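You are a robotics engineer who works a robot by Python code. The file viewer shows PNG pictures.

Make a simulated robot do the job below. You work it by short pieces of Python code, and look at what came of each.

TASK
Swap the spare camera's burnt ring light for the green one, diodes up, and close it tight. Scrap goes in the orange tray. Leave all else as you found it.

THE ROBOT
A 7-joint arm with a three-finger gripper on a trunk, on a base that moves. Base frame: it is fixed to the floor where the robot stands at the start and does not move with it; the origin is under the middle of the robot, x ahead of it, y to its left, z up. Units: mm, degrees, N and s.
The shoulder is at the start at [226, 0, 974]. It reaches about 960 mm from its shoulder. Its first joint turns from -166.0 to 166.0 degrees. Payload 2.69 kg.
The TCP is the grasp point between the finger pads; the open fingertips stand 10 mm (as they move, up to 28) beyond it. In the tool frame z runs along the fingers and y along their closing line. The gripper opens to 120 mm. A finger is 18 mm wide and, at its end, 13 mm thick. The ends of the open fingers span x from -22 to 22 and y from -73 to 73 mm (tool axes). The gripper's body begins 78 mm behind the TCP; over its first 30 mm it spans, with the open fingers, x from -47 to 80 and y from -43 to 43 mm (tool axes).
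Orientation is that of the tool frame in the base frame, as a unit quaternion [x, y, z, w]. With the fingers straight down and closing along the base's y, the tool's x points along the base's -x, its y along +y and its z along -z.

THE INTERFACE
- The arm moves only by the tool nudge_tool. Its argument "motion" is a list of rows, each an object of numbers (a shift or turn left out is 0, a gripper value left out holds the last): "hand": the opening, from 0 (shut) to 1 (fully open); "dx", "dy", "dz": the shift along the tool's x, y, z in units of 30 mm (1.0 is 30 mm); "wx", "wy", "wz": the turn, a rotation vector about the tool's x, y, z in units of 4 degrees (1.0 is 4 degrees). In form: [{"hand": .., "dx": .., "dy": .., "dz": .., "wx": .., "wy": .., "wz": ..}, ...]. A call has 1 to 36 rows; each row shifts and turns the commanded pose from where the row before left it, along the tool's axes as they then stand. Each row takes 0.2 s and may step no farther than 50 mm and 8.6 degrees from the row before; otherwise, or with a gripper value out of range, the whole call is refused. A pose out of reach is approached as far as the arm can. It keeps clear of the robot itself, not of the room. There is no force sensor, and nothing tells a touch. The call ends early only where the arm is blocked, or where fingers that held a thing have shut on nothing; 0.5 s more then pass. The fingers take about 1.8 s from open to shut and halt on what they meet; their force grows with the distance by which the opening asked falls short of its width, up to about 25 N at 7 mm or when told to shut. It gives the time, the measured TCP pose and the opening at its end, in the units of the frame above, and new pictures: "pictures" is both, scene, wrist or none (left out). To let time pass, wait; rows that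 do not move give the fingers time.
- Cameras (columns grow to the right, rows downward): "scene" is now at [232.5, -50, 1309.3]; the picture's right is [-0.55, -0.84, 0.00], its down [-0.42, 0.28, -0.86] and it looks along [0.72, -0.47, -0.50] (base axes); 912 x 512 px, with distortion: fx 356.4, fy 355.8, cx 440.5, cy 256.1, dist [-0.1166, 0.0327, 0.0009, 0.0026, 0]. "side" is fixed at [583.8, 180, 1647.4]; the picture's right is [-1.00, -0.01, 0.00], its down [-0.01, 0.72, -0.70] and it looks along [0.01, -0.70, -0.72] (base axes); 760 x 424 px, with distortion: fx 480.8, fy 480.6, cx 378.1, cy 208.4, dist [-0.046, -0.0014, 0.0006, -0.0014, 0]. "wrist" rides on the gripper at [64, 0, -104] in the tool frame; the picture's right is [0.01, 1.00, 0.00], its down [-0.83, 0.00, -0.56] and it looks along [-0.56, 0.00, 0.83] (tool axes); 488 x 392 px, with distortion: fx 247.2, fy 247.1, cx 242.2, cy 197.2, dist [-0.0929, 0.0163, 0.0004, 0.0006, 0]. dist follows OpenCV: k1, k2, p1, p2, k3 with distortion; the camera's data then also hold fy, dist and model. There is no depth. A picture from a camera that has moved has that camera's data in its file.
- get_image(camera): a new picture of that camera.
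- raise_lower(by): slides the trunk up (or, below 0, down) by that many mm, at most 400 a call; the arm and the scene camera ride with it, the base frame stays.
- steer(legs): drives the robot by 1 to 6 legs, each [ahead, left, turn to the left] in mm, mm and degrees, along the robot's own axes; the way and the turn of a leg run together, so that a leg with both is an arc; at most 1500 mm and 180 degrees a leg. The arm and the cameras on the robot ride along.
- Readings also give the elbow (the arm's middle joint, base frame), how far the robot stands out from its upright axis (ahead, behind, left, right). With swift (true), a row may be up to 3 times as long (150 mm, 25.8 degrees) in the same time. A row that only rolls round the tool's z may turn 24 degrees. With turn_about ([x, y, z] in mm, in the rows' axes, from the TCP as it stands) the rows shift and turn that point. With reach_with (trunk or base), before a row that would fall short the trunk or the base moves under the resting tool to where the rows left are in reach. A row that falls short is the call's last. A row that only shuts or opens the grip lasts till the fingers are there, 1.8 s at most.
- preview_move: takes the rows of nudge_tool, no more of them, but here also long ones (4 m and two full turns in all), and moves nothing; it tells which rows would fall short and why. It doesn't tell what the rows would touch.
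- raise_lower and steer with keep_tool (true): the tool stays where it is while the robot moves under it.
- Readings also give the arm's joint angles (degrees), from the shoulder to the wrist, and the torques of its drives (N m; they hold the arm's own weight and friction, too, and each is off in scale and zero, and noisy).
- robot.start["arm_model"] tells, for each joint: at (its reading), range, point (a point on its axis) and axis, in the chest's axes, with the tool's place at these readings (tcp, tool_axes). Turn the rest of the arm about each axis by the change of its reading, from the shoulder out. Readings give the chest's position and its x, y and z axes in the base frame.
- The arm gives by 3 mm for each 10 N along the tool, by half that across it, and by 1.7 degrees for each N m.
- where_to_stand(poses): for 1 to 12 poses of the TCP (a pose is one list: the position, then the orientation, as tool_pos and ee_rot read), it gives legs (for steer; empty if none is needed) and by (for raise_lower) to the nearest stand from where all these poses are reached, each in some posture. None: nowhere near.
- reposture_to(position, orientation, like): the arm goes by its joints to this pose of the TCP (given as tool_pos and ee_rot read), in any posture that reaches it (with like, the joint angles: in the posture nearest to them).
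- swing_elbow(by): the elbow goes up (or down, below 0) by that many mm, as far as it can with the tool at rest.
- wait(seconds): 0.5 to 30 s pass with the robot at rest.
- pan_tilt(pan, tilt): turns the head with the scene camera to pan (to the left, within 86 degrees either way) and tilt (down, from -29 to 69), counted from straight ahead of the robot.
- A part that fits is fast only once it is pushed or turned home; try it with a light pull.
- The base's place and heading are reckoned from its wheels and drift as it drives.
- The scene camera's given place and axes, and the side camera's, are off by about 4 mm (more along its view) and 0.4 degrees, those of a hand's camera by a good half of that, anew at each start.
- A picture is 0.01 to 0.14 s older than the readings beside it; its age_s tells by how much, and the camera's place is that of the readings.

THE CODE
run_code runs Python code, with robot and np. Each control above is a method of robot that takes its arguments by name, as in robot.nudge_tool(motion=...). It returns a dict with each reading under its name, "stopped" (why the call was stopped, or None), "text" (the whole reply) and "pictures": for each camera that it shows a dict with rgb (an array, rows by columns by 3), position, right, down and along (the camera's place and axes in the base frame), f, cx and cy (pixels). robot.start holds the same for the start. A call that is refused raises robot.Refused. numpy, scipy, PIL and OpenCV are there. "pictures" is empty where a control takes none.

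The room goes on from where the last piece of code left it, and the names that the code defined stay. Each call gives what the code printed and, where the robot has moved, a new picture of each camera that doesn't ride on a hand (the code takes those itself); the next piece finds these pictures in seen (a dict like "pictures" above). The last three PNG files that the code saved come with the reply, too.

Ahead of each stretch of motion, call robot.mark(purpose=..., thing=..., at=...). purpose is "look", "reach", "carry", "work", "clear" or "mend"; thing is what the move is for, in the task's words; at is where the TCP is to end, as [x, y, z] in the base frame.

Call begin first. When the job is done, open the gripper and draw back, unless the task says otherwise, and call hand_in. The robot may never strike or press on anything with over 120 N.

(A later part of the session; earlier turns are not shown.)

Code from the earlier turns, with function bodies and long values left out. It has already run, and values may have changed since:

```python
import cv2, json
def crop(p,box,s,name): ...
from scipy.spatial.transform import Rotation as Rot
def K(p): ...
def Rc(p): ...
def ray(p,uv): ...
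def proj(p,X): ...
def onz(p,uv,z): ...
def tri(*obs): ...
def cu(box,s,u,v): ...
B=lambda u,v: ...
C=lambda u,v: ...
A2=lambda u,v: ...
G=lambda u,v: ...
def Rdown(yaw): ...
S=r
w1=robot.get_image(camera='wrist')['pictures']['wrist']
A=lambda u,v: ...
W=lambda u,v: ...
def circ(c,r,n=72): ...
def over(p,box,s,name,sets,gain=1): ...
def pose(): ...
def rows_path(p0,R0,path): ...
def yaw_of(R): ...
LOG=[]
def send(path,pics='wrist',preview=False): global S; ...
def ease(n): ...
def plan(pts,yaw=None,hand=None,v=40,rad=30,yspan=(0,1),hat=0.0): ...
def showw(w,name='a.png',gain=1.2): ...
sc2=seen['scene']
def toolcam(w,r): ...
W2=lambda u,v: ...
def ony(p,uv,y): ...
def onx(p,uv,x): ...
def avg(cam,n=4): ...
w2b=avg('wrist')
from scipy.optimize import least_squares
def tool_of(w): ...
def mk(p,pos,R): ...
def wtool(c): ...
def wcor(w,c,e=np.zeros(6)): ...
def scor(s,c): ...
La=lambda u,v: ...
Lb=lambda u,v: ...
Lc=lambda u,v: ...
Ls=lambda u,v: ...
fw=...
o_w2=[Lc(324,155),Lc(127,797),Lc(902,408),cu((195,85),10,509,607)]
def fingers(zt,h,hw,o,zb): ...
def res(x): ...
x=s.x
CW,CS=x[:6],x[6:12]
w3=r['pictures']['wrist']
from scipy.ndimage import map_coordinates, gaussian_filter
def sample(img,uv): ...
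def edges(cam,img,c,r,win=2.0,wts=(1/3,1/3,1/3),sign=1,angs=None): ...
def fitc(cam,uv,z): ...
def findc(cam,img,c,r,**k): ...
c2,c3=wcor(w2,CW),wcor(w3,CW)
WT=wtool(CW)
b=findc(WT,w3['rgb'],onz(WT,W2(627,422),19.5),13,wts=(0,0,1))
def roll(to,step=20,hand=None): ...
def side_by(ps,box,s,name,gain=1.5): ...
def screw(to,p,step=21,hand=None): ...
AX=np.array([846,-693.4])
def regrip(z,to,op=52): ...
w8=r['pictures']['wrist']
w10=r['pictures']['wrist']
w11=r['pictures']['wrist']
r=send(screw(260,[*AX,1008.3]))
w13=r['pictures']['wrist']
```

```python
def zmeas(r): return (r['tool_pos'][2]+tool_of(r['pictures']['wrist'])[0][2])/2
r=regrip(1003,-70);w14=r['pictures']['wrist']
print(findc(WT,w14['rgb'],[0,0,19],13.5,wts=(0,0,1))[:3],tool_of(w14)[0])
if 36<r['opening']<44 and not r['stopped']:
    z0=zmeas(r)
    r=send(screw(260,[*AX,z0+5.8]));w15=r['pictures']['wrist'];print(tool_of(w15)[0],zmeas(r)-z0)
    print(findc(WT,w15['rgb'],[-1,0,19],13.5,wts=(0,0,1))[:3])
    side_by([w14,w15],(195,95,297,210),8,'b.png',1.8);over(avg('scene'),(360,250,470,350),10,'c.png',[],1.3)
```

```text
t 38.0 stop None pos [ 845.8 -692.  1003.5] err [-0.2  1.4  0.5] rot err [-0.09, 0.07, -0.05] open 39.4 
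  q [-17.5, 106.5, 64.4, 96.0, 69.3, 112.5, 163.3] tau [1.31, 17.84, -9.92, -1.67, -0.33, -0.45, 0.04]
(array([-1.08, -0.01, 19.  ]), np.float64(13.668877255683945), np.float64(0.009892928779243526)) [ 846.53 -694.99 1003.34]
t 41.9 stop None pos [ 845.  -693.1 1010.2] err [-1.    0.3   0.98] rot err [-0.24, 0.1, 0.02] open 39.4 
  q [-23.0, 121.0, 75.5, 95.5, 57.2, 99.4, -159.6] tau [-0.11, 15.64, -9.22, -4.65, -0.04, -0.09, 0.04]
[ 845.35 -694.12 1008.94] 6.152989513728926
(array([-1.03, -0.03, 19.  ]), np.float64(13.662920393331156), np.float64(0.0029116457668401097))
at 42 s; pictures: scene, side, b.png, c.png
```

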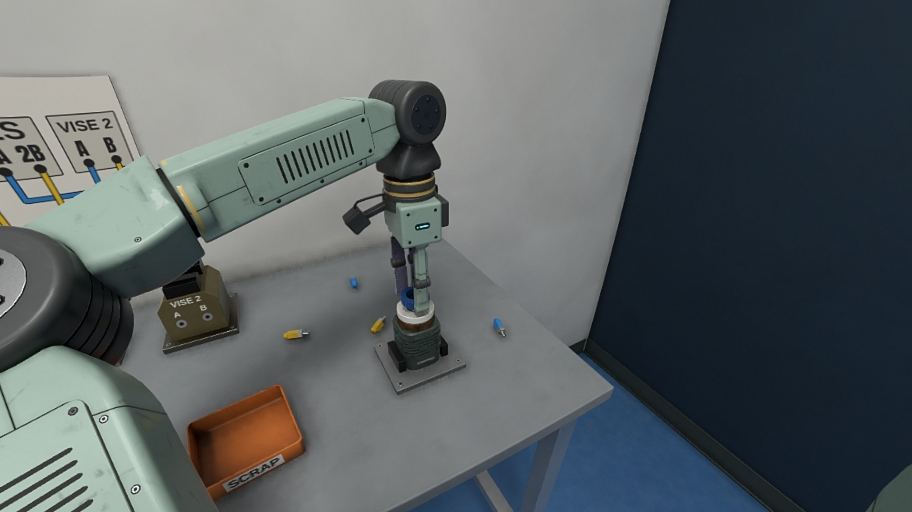

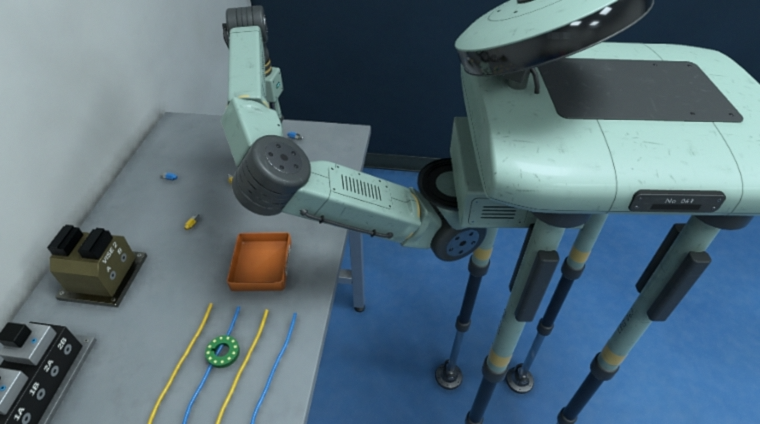

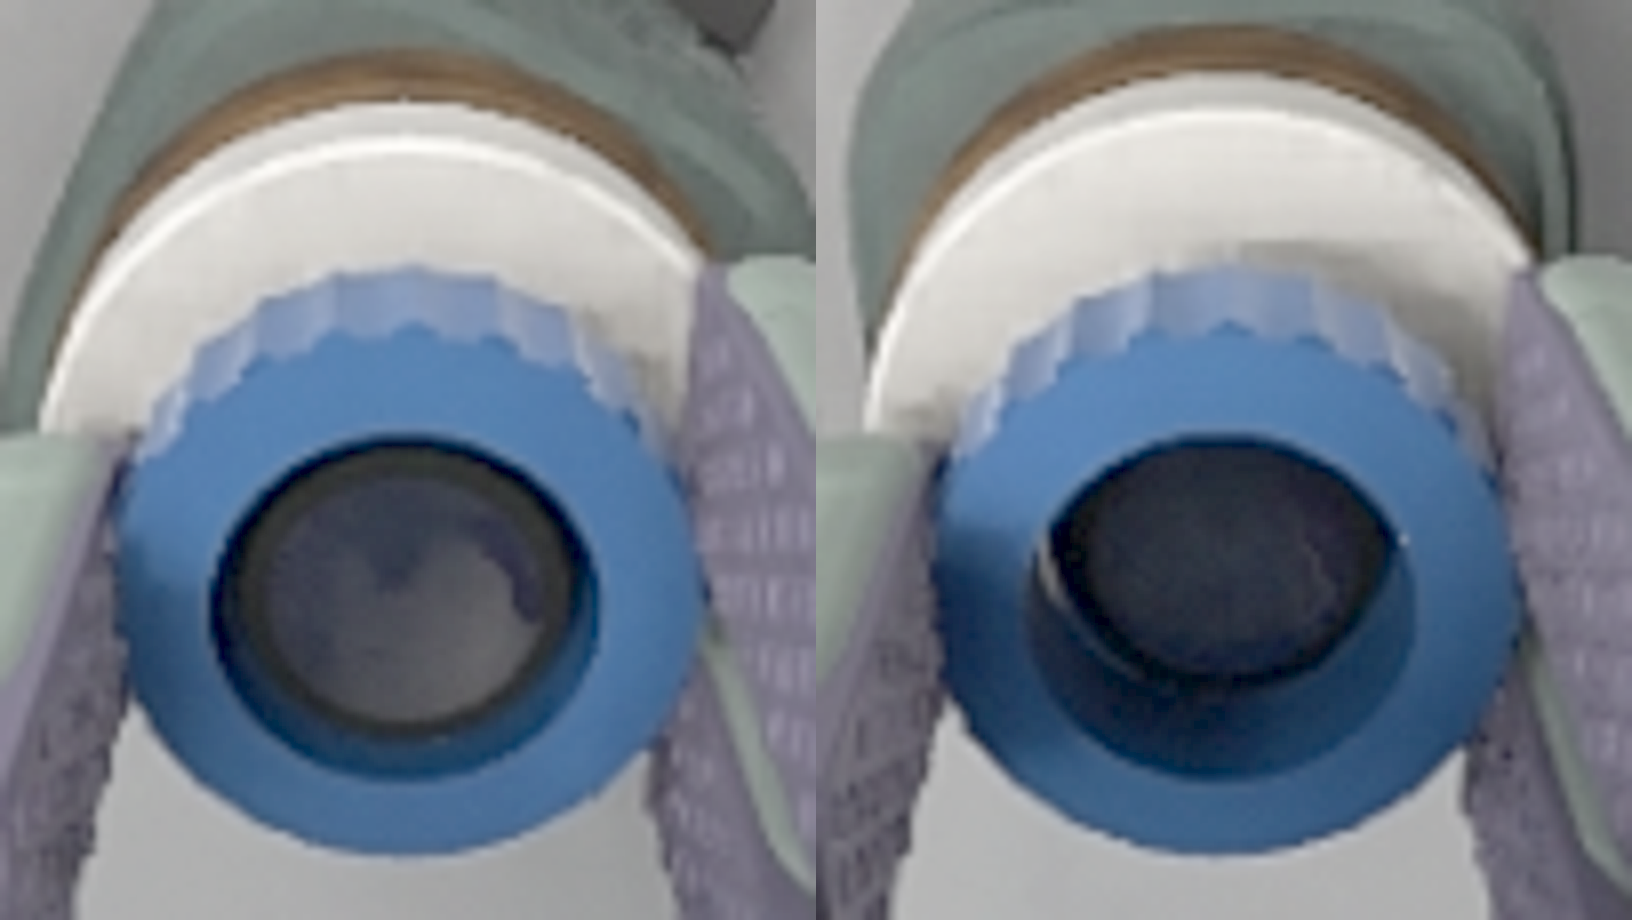

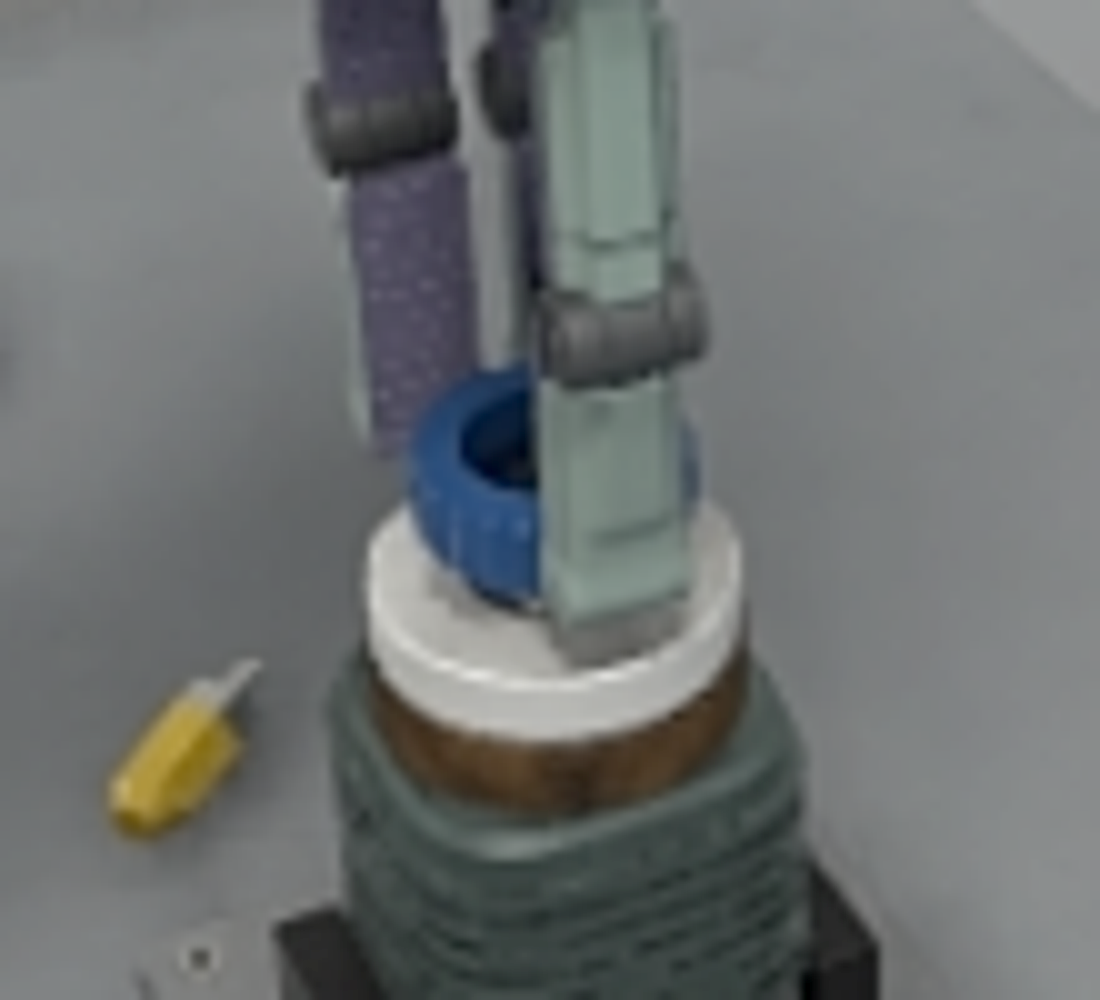

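```python
L0=x[17:29].reshape(4,3).copy();SCR=np.array([L0[0],L0[1],L0[2],L0[1]+L0[2]-L0[0]])
def dark(img,uv,rad=4):
    g=img.astype(float).mean(2);x0,y0=int(round(uv[0])),int(round(uv[1]))
    if x0<12 or y0<12 or x0>img.shape[1]-13 or y0>img.shape[0]-13: return None
    P=cv2.resize(g[y0-12:y0+13,x0-12:x0+13],None,fx=8,fy=8,interpolation=cv2.INTER_CUBIC)
    D=gaussian_filter(P,16)-gaussian_filter(P,6)
    yy,xx=np.mgrid[:200,:200];u=x0-12+(xx+.5)/8-.5;v=y0-12+(yy+.5)/8-.5
    D[np.hypot(u-uv[0],v-uv[1])>rad]=-99;i=np.unravel_index(D.argmax(),D.shape)
    return (u[i],v[i]) if D[i]>22 else None
views=[(c_,r_) for c_,r_ in LOG if 'wrist' in r_['pictures']]
def avgpose(r):
    p,R=tool_of(r['pictures']['wrist']);return (p+np.array(r['tool_pos']))/2,Rot.concatenate([Rot.from_matrix(R),Rot.from_quat(r['ee_rot'])]).mean().as_matrix()
def wcam(r,c,e=np.zeros(6)):
    p,Rt=avgpose(r);t=wtool(c);p=p+e[:3];Rt=Rot.from_rotvec(e[3:],degrees=True).as_matrix()@Rt
    return mk(r['pictures']['wrist'],p+Rt@t['position'],Rc(t)@Rt.T)
OB=[]
for c_,r_ in views:
    cam=wcam(r_,CW);o={}
    for j,uv in enumerate(proj(cam,SCR)):
        if uv[1]<148 and np.hypot(uv[0]-246,uv[1]-150)>56 and not(uv[0]>275 and uv[1]>122):
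            d=dark(cam['rgb'],uv)
            if d:o[j]=d
    OB.append(o)
print([list(o) for o in OB])
hole=[o_w2[3],proj(WT,b[0])[0]] if False else None
h2=proj(c2,findc(c2,w2b['rgb'],onz(c2,o_w2[3],981),13,wts=(0,0,1))[0])[0]
h3=proj(c3,findc(c3,w3['rgb'],onz(c3,W2(627,422),981),13,wts=(0,0,1))[0])[0]
def fingers2(zt,h,hw,o,zb,dh):
    F=fingers(zt,h,hw,o,zb);F[6:,1]+=np.sign(F[6:,1])*dh;return F
def res2(v):
    cw,f,L,N,E=v[:6],v[6:12],v[12:24].reshape(4,3),v[24:27],v[27:].reshape(-1,6)
    o=[(proj(wtool(cw),fingers2(*f))-fw).ravel()/1.0,cw/[2,2,2,.3,.3,.3],[(f[1]-30.3)/0.5,(f[2]-8.7)/.5,(f[3]-13)/.4,f[5]/1,(f[0]-26)/1.0],(E/[.5,.5,.5,.1,.1,.1]).ravel(),(L[1:,2]-L[0,2])/.1,(L.mean(0)-N)[:2]/.3]
    for i,(c_,r_) in enumerate(views):
        cam=wcam(r_,cw,E[i])
        if OB[i]: o.append((proj(cam,L[list(OB[i])])-list(OB[i].values())).ravel()/.25)
        if i<2:o.append((proj(cam,N)[0]-[h2,h3][i])/.25)
    return np.concatenate(o)
s=least_squares(res2,np.r_[CW,x[12:17],0,SCR.ravel(),L0[3],np.zeros(6*len(views))],loss='soft_l1');v=s.x;sd_=np.sqrt(np.diag(np.linalg.inv(s.jac.T@s.jac)))
print(s.cost,len(s.fun)-len(v),'\ncw',v[:6],sd_[:6],'\nf',v[6:12],'\nL',v[12:24].reshape(4,3),sd_[12:15],v[24:27],sd_[24:27]);print(s.fun[:20])
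CW2=v[:6];SCR2=v[12:24].reshape(4,3);EE=v[27:].reshape(-1,6)
cams=[wcam(r_,CW2,EE[i]) for i,(c_,r_) in enumerate(views)]
# w4=2, w5=3, w6=4, w9=7
print('plate corner',tri((cams[2],W2(525,59)),(cams[3],W2(819,207)),(cams[4],W2(406,201))))
print('plate corner',tri((cams[2],W2(438,377)),(cams[3],W2(502,72)),(cams[7],W2(809,166))))
print('table corner',tri((cams[2],W2(119,565)),(cams[4],W2(484,739)),(cams[0],W2(167,524)),(wcor(w1,CW2),W(274,290)[1])))
print('tray',tri((cams[3],W2(1052,524)),(cams[7],W2(467,673))))
over(sc2,(368,330,475,400),11,'a.png',[],1.6)
```

```text
[[0, 1, 2], [0, 1, 2], [0, 1, 2], [0, 1, 3], [0, 2], [0, 2], [0, 1, 2], [1, 2, 3], [0, 2], [0, 1, 2], [1, 2, 3], [0, 2], [0, 1, 2], [0, 2]]
28.37282463815839 87 
cw [-0.17 -1.4   0.29 -0.04  0.09  0.11] [0.88 0.39 1.38 0.23 0.16 0.21] 
f [ 25.93  30.23   8.84  13.02 -20.36   1.53] 
L [[ 805.94 -638.28  871.04]
 [ 795.5  -737.54  871.  ]
 [ 895.37 -647.61  871.07]
 [ 885.12 -746.59  871.04]] [0.58 0.7  2.49] [ 845.45 -692.49  983.84] [0.28 0.37 1.43]
[-0.29  0.59 -0.27 -0.36 -0.18  0.37  0.06 -0.45  0.08  0.41  0.17 -0.76
  0.01 -0.39  0.12  0.52  0.02 -0.5  -0.27  0.43]
plate corner (array([ 797.73, -628.41,  867.91]), array([0.47, 0.25, 0.32]))
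plate corner (array([ 785.97, -745.98,  868.63]), array([0.55, 0.59, 0.5 ]))
table corner (array([ 622.06, -909.76,  857.39]), array([0.66, 2.  , 0.56, 1.18]))
tray (array([ 886.61, -475.09,  887.02]), array([1.56, 1.56]))
at 42 s; pictures: a.png
```

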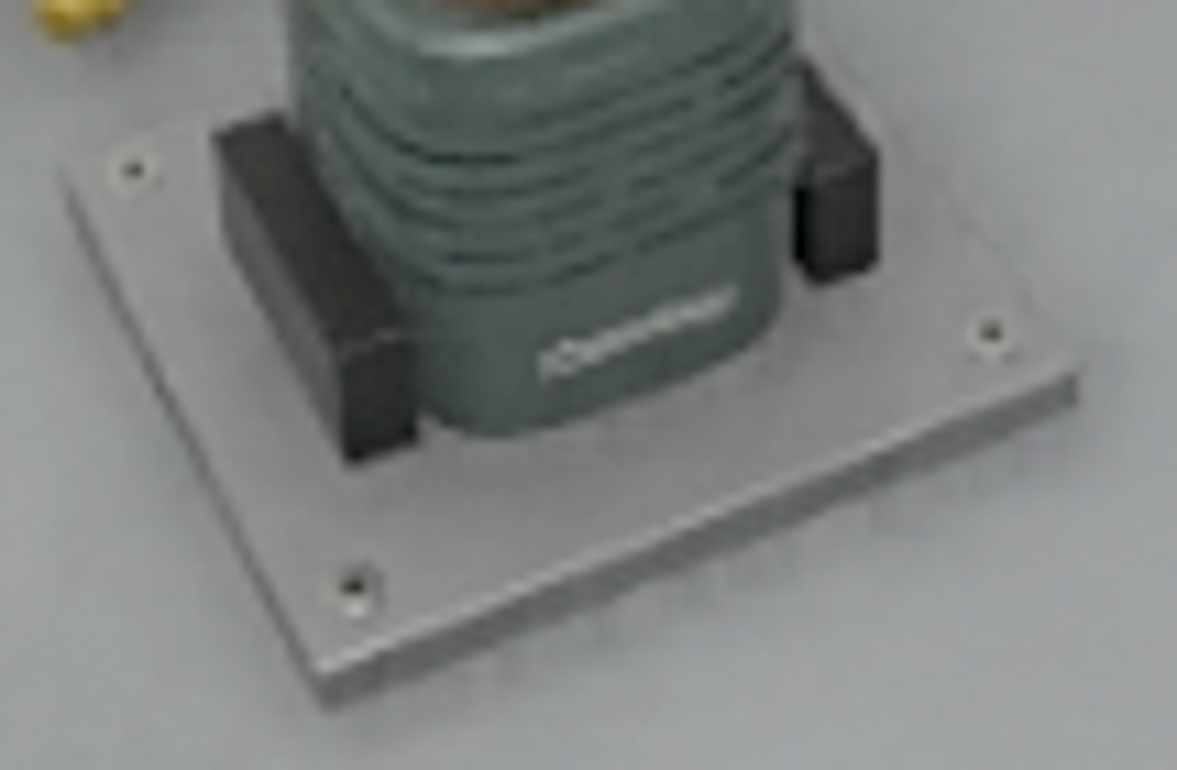

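```python
WT=wtool(CW2)
NUT=np.array([750,-575.]);
pa=plan([[*AX,1045],[*NUT,1020],[*NUT,897]],yaw=250,v=32,rad=25,yspan=(0.2,0.8))
pa+=[(np.array([*NUT,891.5]),250,None),(np.array([*NUT,888.5]),250,None),(np.array([*NUT,887.2]),250,None)]
print(np.array([q[0] for q in pa]))
t=send(pa,preview=True)
if 'every row' in t:
    robot.mark(purpose='carry',thing="retaining nut",at=[*NUT,887])
    r=send(pa);w16=r['pictures']['wrist'];showw(w16);print(tool_of(w16)[0])
    print(findc(WT,w15['rgb'],[0,0,16.3],13.3,wts=(0,0,1))[:3],findc(WT,w16['rgb'],[0,0,16.3],13.3,wts=(-1,0,1))[:3])
    s_=avg('scene');u,v_=proj(s_,[*NUT,880])[0];over(s_,(int(u-50),int(v_-50),int(u+50),int(v_+40)),10,'b.png',[],1.3)
```

```text
[[ 846.   -693.4  1024.47]
 [ 840.26 -686.32 1040.7 ]
 [ 824.99 -667.49 1039.53]
 [ 807.85 -646.35 1035.06]
 [ 789.43 -623.63 1030.27]
 [ 770.37 -600.12 1025.3 ]
 [ 753.2  -578.94 1013.37]
 [ 750.   -575.    984.72]
 [ 750.   -575.    957.14]
 [ 750.   -575.    932.64]
 [ 750.   -575.    912.25]
 [ 750.   -575.    897.  ]
 [ 750.   -575.    891.5 ]
 [ 750.   -575.    888.5 ]
 [ 750.   -575.    887.2 ]]
15 every row is in reach
t 45.0 stop None pos [ 750.2 -575.8  890.5] err [ 0.2 -0.8  3.3] rot err [0.12, 0.23, -0.11] open 39.4 
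  q [-46.8, 108.4, 70.0, 132.3, 62.9, 91.7, -159.2] tau [0.79, 11.48, -6.5, -2.97, -0.04, -0.11, 0.05]
[ 750.28 -575.61  890.63]
(array([ 0.86, -0.12, 16.3 ]), np.float64(13.363941561065719), np.float64(0.023727142045188998)) (array([ 0.83, -0.06, 16.3 ]), np.float64(13.421802054690291), np.float64(0.09302565100998095))
at 45 s; pictures: scene, side, a.png, b.png
```

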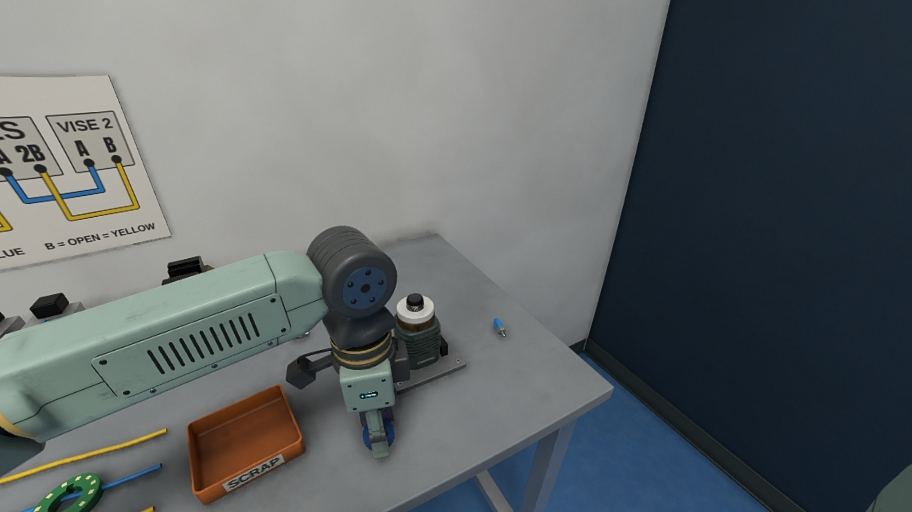

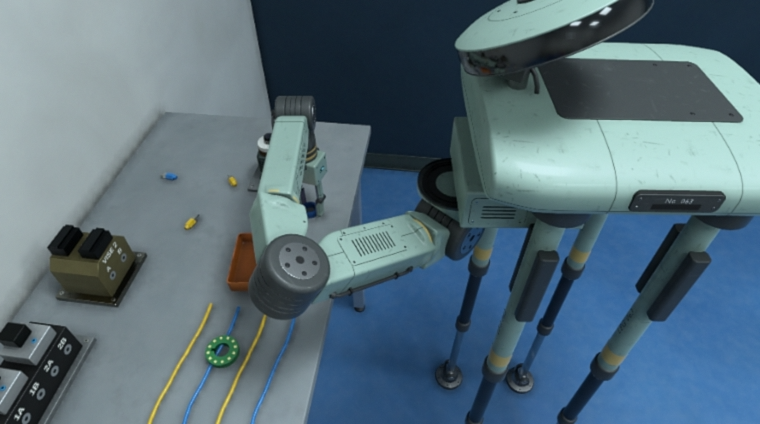

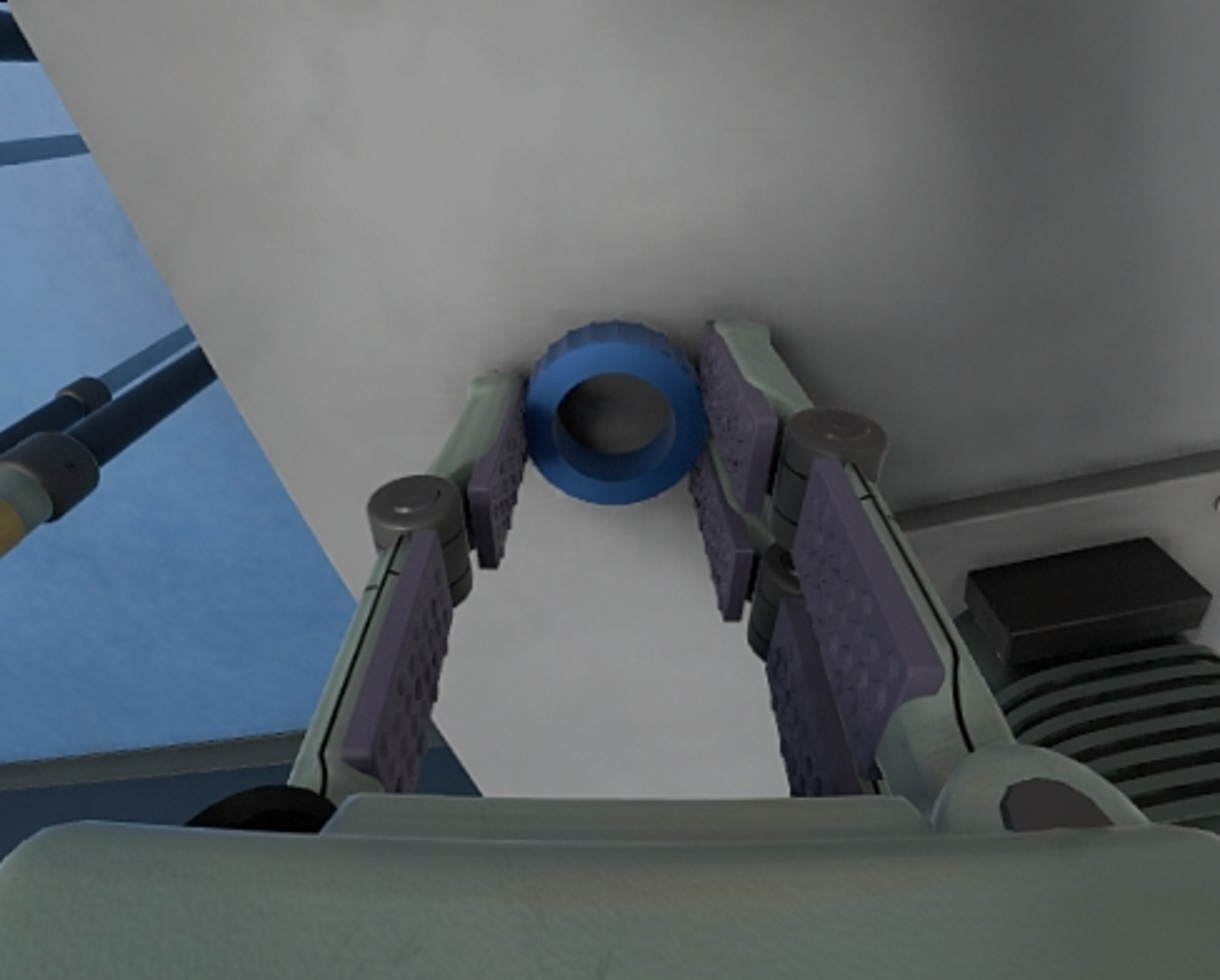

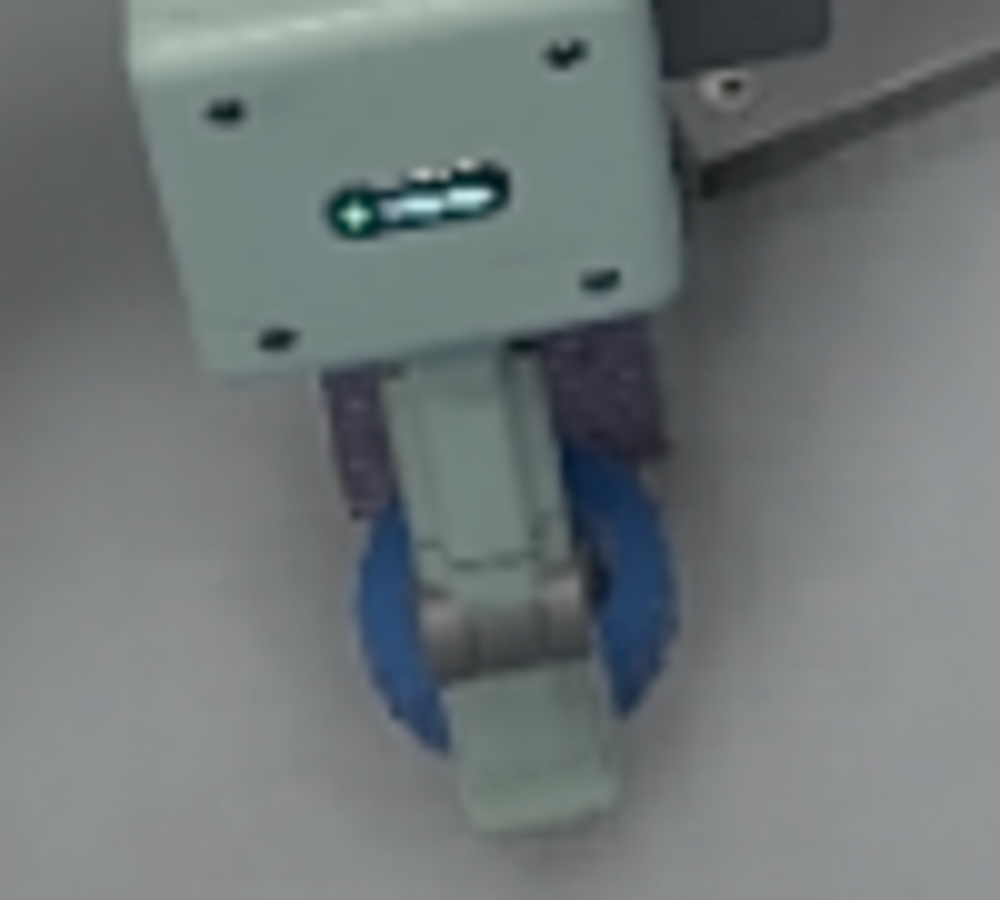

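```python
over(s_,(385,280,450,345),15,'c.png',[],1.5)
sc_nonut=s_
robot.mark(purpose='clear',thing="retaining nut",at=[*NUT,1000])
r=send([(np.array([*NUT,889.5]),250,None),(np.array([*NUT,889.5]),250,54)]);w17=r['pictures']['wrist']
print(findc(WT,w17['rgb'],[0,0,16.3],13.3,wts=(-1,0,1))[:3])
robot.mark(purpose='reach',thing="white diffuser",at=[*AX,989])
pa=plan([[*NUT,1020],[*AX,1050],[*AX,1018]],v=38,rad=35,hand=70,hat=0.15)
r=send(pa);w18=r['pictures']['wrist'];showw(w18);print(tool_of(w18)[0])
over(avg('wrist'),(185,85,305,205),9,'b.png',[],1.3)
```

```text
t 45.7 stop None pos [ 750.9 -574.6  891.3] err [0.9 0.4 1.8] rot err [0.12, 0.23, -0.11] open 54.5 
  q [-46.9, 108.5, 69.8, 132.2, 62.8, 91.8, -159.2] tau [-0.12, 13.1, -8.11, -4.27, -0.03, 0.01, 0.03]
(array([ 1.27,  0.  , 16.3 ]), np.float64(13.318972838753407), np.float64(0.08894125726201185))
t 48.1 stop None pos [ 845.1 -694.8 1018.1] err [-0.9 -1.4  0.1] rot err [0.03, 0.16, -0.11] open 70.1 
  q [-22.1, 120.0, 73.7, 94.5, 58.0, 101.8, -150.3] tau [-0.59, 16.09, -9.68, -3.71, 0.13, -0.09, -0.01]
[ 843.31 -693.78 1017.02]
at 48 s; pictures: scene, side, c.png, a.png, b.png
```

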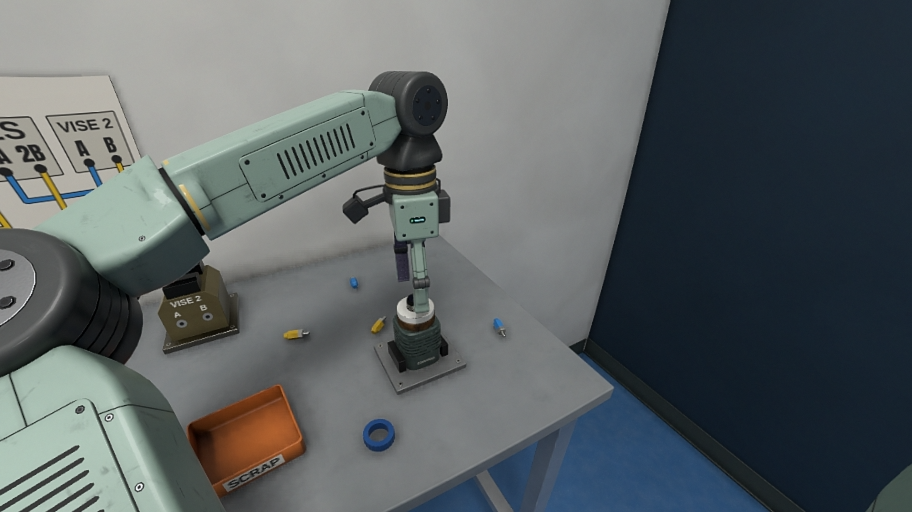

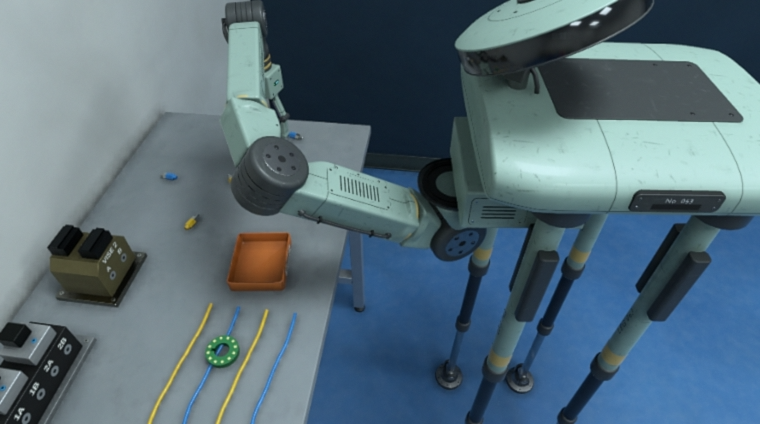

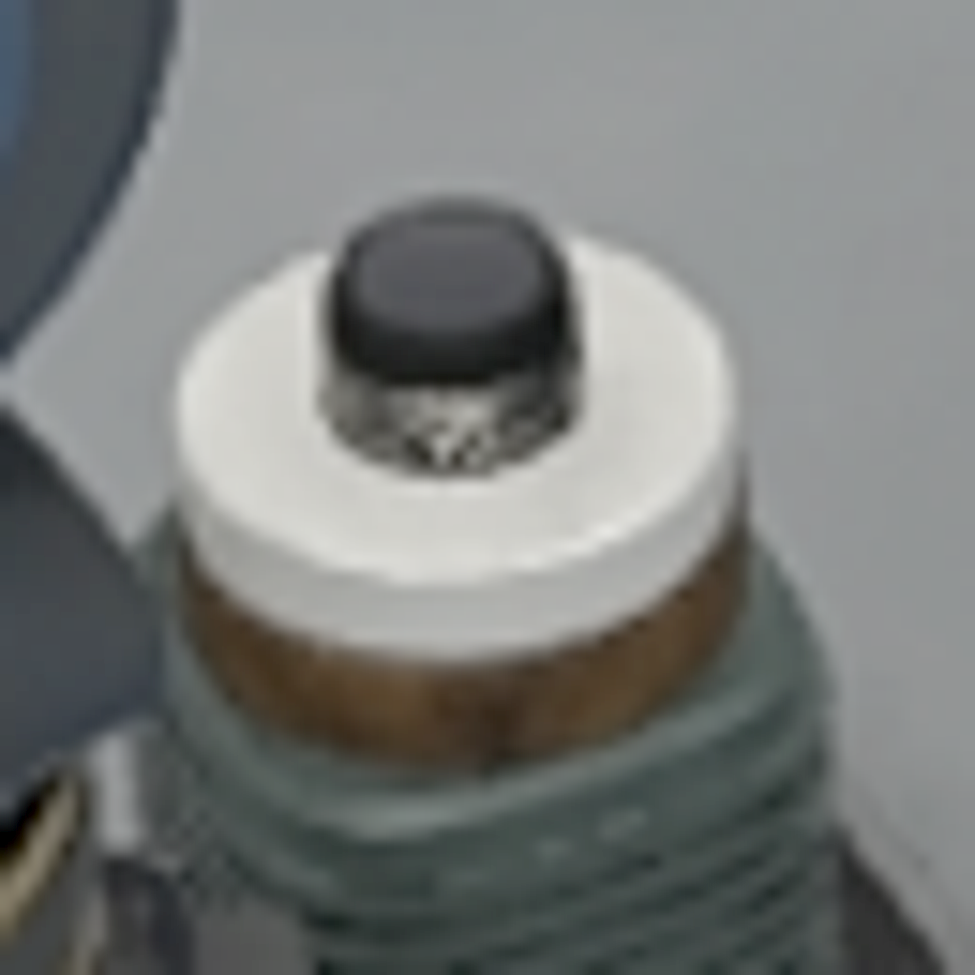

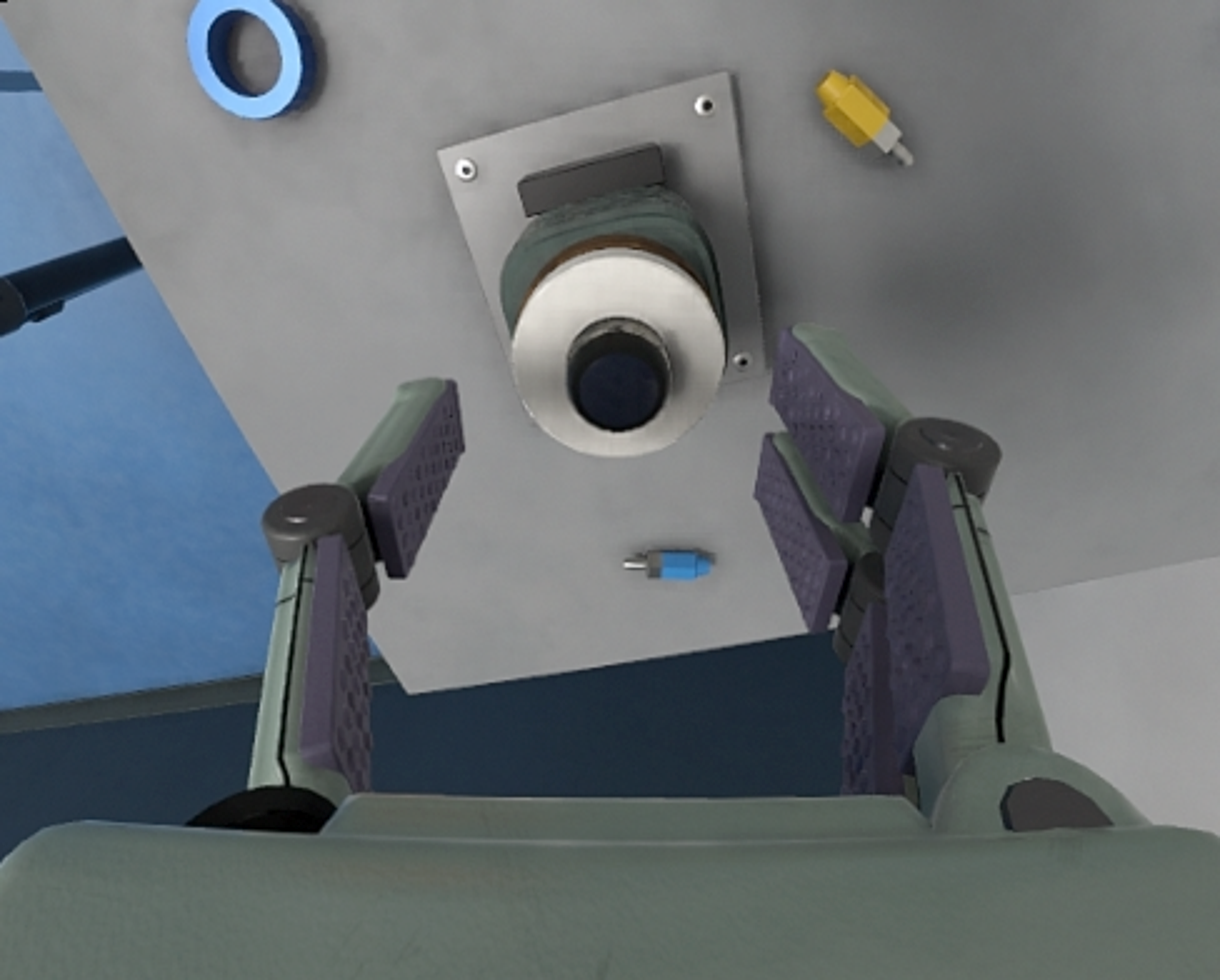

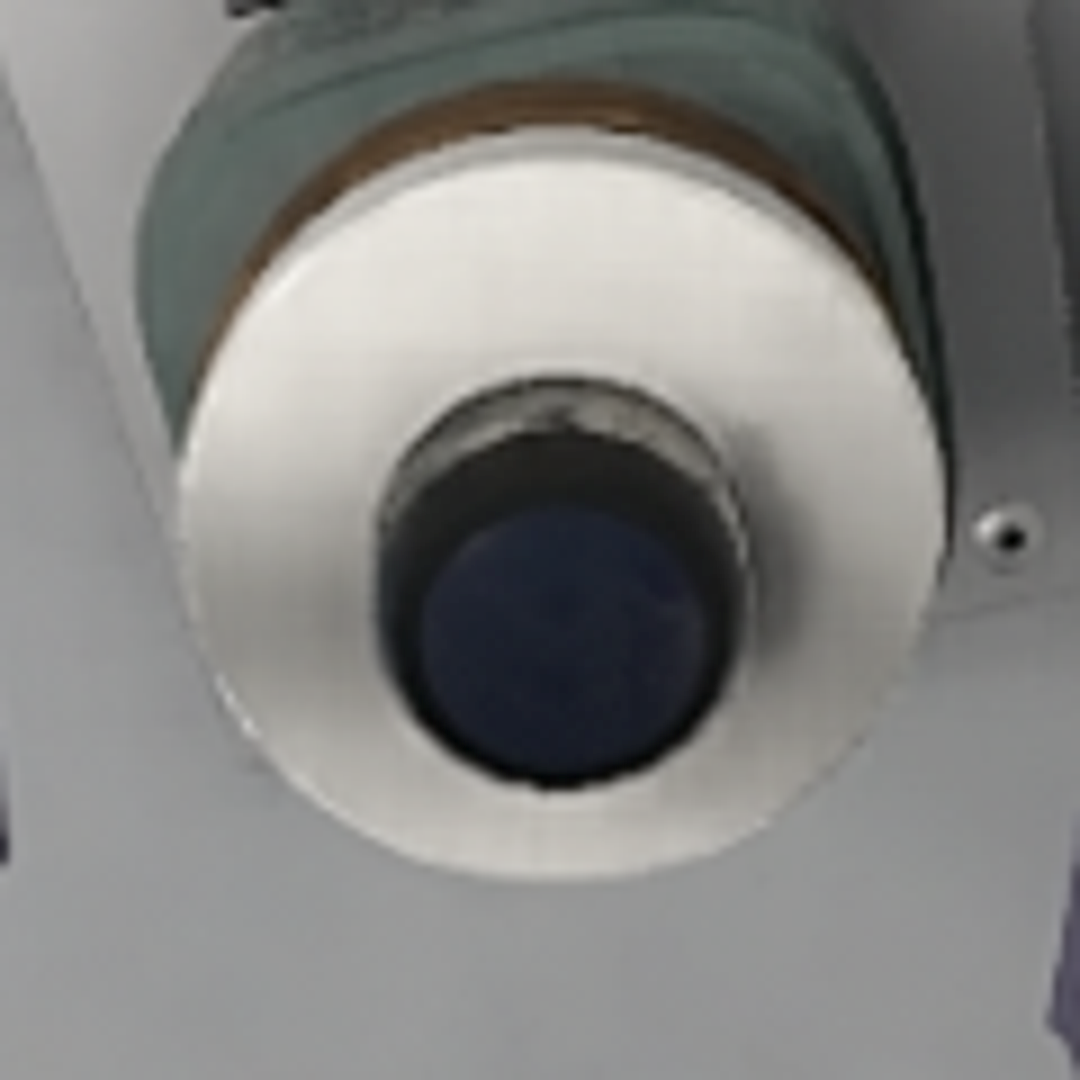

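```python
def locate(r,img=None,verbose=True):
    cam=wcam(r,CW2);img=cam['rgb'] if img is None else img;o={}
    for j,uv in enumerate(proj(cam,SCR2)):
        if uv[1]<150:
            d=dark(img,uv,3)
            if d:o[j]=d
    f=lambda e:np.r_[e/[.55,.55,.55,.1,.1,.1],(proj(wcam(r,CW2,e),SCR2[list(o)])-list(o.values())).ravel()/.2]
    s=least_squares(f,np.zeros(6),loss='soft_l1');p=avgpose(r)[0]+s.x[:3]
    if verbose:print('screws',list(o),'tool',p,'cost',round(s.cost,1))
    return dict(wcam(r,CW2,s.x),rgb=img),p
wa=avg('wrist');cam,p=locate(S,wa['rgb'])
AXW=np.array([845.45,-692.5])
for z in (969,971,973): print(findc(cam,wa['rgb'],[*AXW,z],27,sign=-1,angs=np.arange(170,340,4))[:3])
for z in (983,985,987): print(findc(cam,wa['rgb'],[*AXW,z],9.5,sign=-1,wts=(0,-1,1),win=1.5)[:3])
def cal_scene(s):
    o={}
    for j,uv in enumerate(proj(scor(s,CS),SCR2[:3])):
        d=dark(np.clip(s['rgb']*2.,0,255),uv,3)
        if d:o[j]=d
    f=lambda e:np.r_[(e-CS)/[1,1,1,.2,.2,.2],(proj(scor(s,e),SCR2[list(o)])-list(o.values())).ravel()/.15]
    e=least_squares(f,CS).x;print(list(o),e);return scor(s,e)
sc_=cal_scene(sc2)
over(sc_,(385,280,450,345),15,'a.png',[circ([*AXW,983.5],20.3),circ([*AXW,971],20.3),circ([*AXW,971],27.3),circ([*AXW,960],27.3),circ([*AXW,947],28)],1.5)
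over(cam,(185,85,305,205),9,'b.png',[circ([*AXW,985],9.5),circ([*AXW,971],13.2),circ([*AXW,971],27.3),circ([*AXW,960],27.3),circ([*AXW,947],28)],1.3)
```

```text
screws [0, 2, 3] tool [ 843.73 -694.65 1017.92] cost 2.4
(array([ 845.22, -692.52,  969.  ]), np.float64(27.516342839444764), np.float64(0.13282395424149662))
(array([ 845.49, -691.73,  971.  ]), np.float64(27.166784932939194), np.float64(0.1305741584357616))
(array([ 845.68, -691.06,  973.  ]), np.float64(26.699199471570573), np.float64(0.11562372136310906))
(array([ 845.55, -693.39,  983.  ]), np.float64(9.578079847739716), np.float64(0.20910510753463374))
(array([ 845.83, -692.51,  985.  ]), np.float64(9.434790208088799), np.float64(0.22357004647083834))
(array([ 846.09, -691.66,  987.  ]), np.float64(9.28578401236881), np.float64(0.2075120701543378))
[0, 1, 2] [ 3.05 -3.15 -3.58  0.11  0.03 -0.5 ]
at 48 s; pictures: a.png, b.png
```

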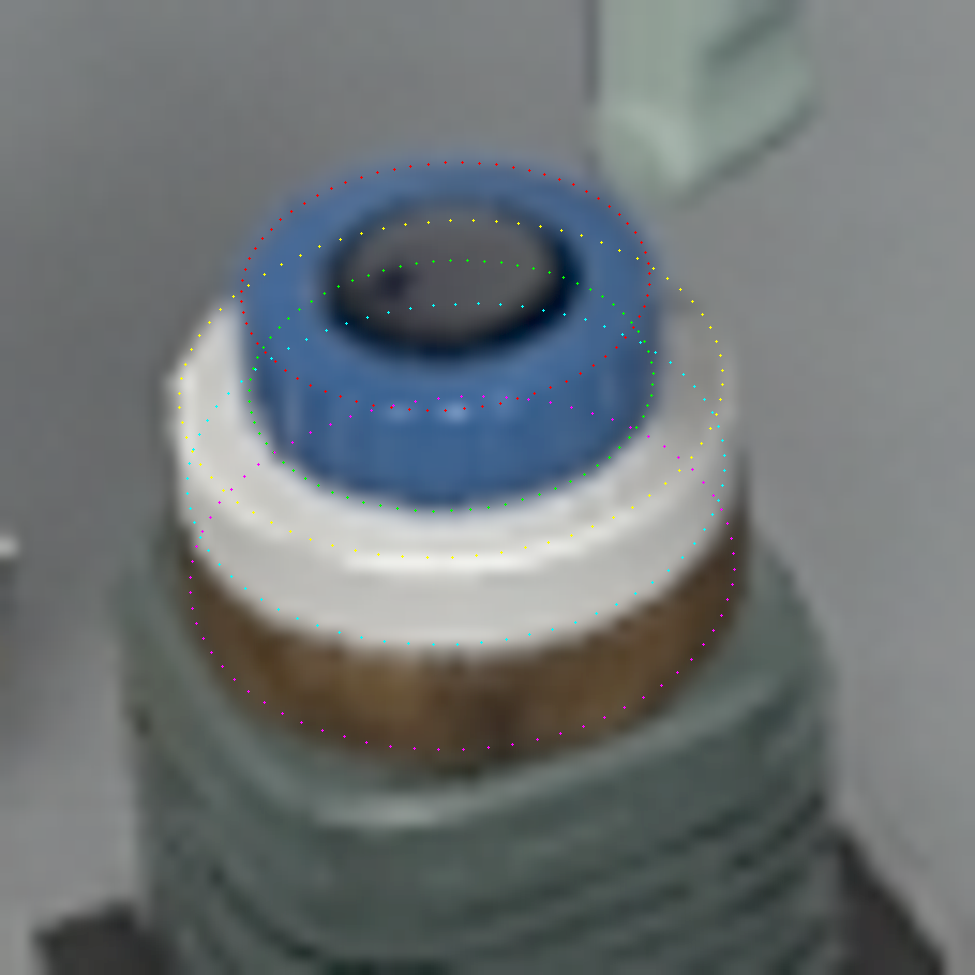

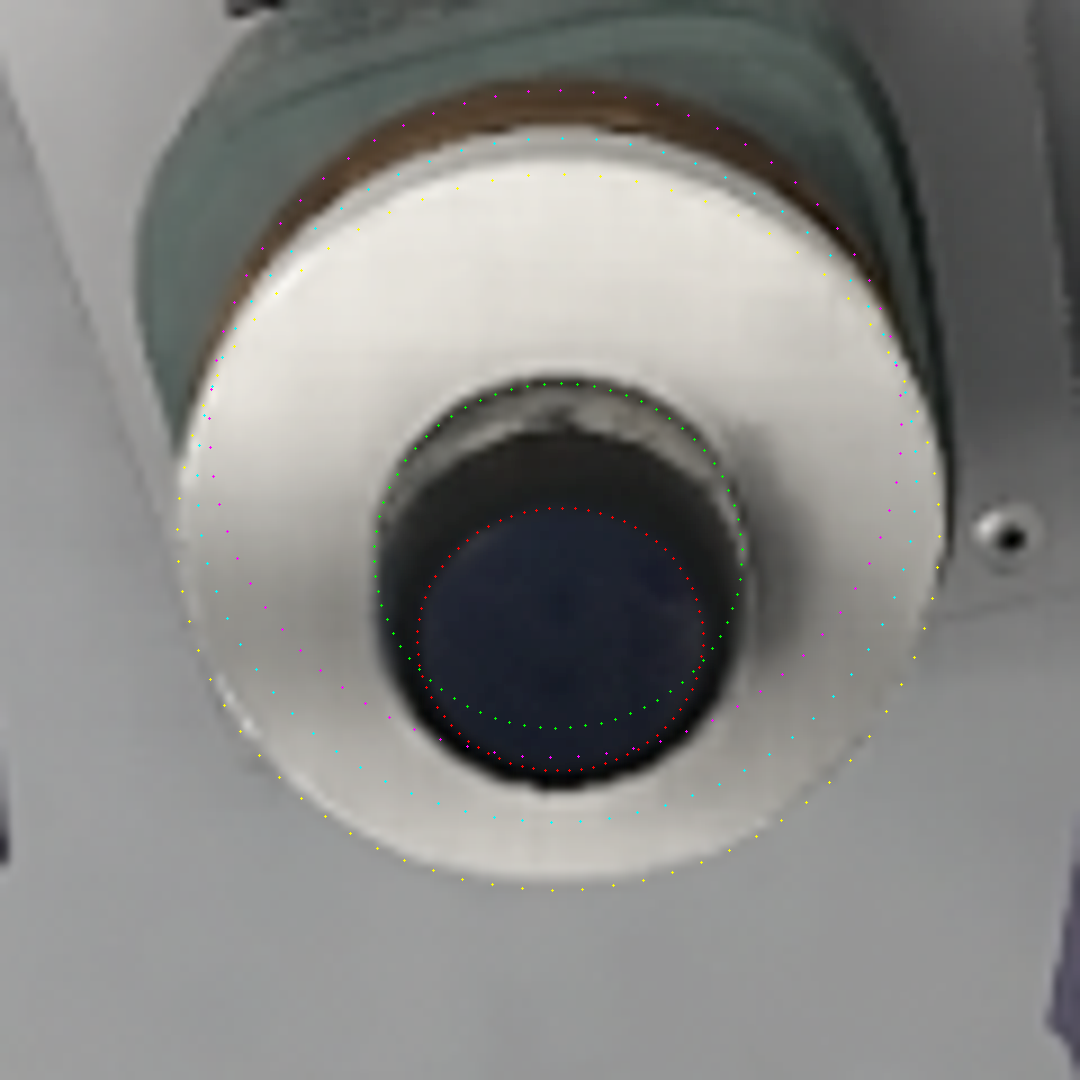

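```python
g=np.array([846.5,-692.5,988.5])
r=send(plan([g],v=14)+[(g,250,45)]);w19=r['pictures']['wrist'];showw(w19);cam,p=locate(r)
over(avg('scene'),(360,250,470,350),10,'c.png',[],1.3)
```

```text
t 49.9 stop None pos [ 844.9 -693.2  989.4] err [-1.6 -0.7  0.9] rot err [0.03, 0.16, -0.11] open 54.4 
  q [-23.0, 118.2, 75.5, 97.7, 59.7, 98.9, -151.0] tau [0.07, 16.19, -9.43, -3.77, 0.08, 0.0, 0.04]
screws [0, 2] tool [ 845.52 -693.74  989.57] cost 1.9
at 50 s; pictures: scene, side, a.png, c.png
```

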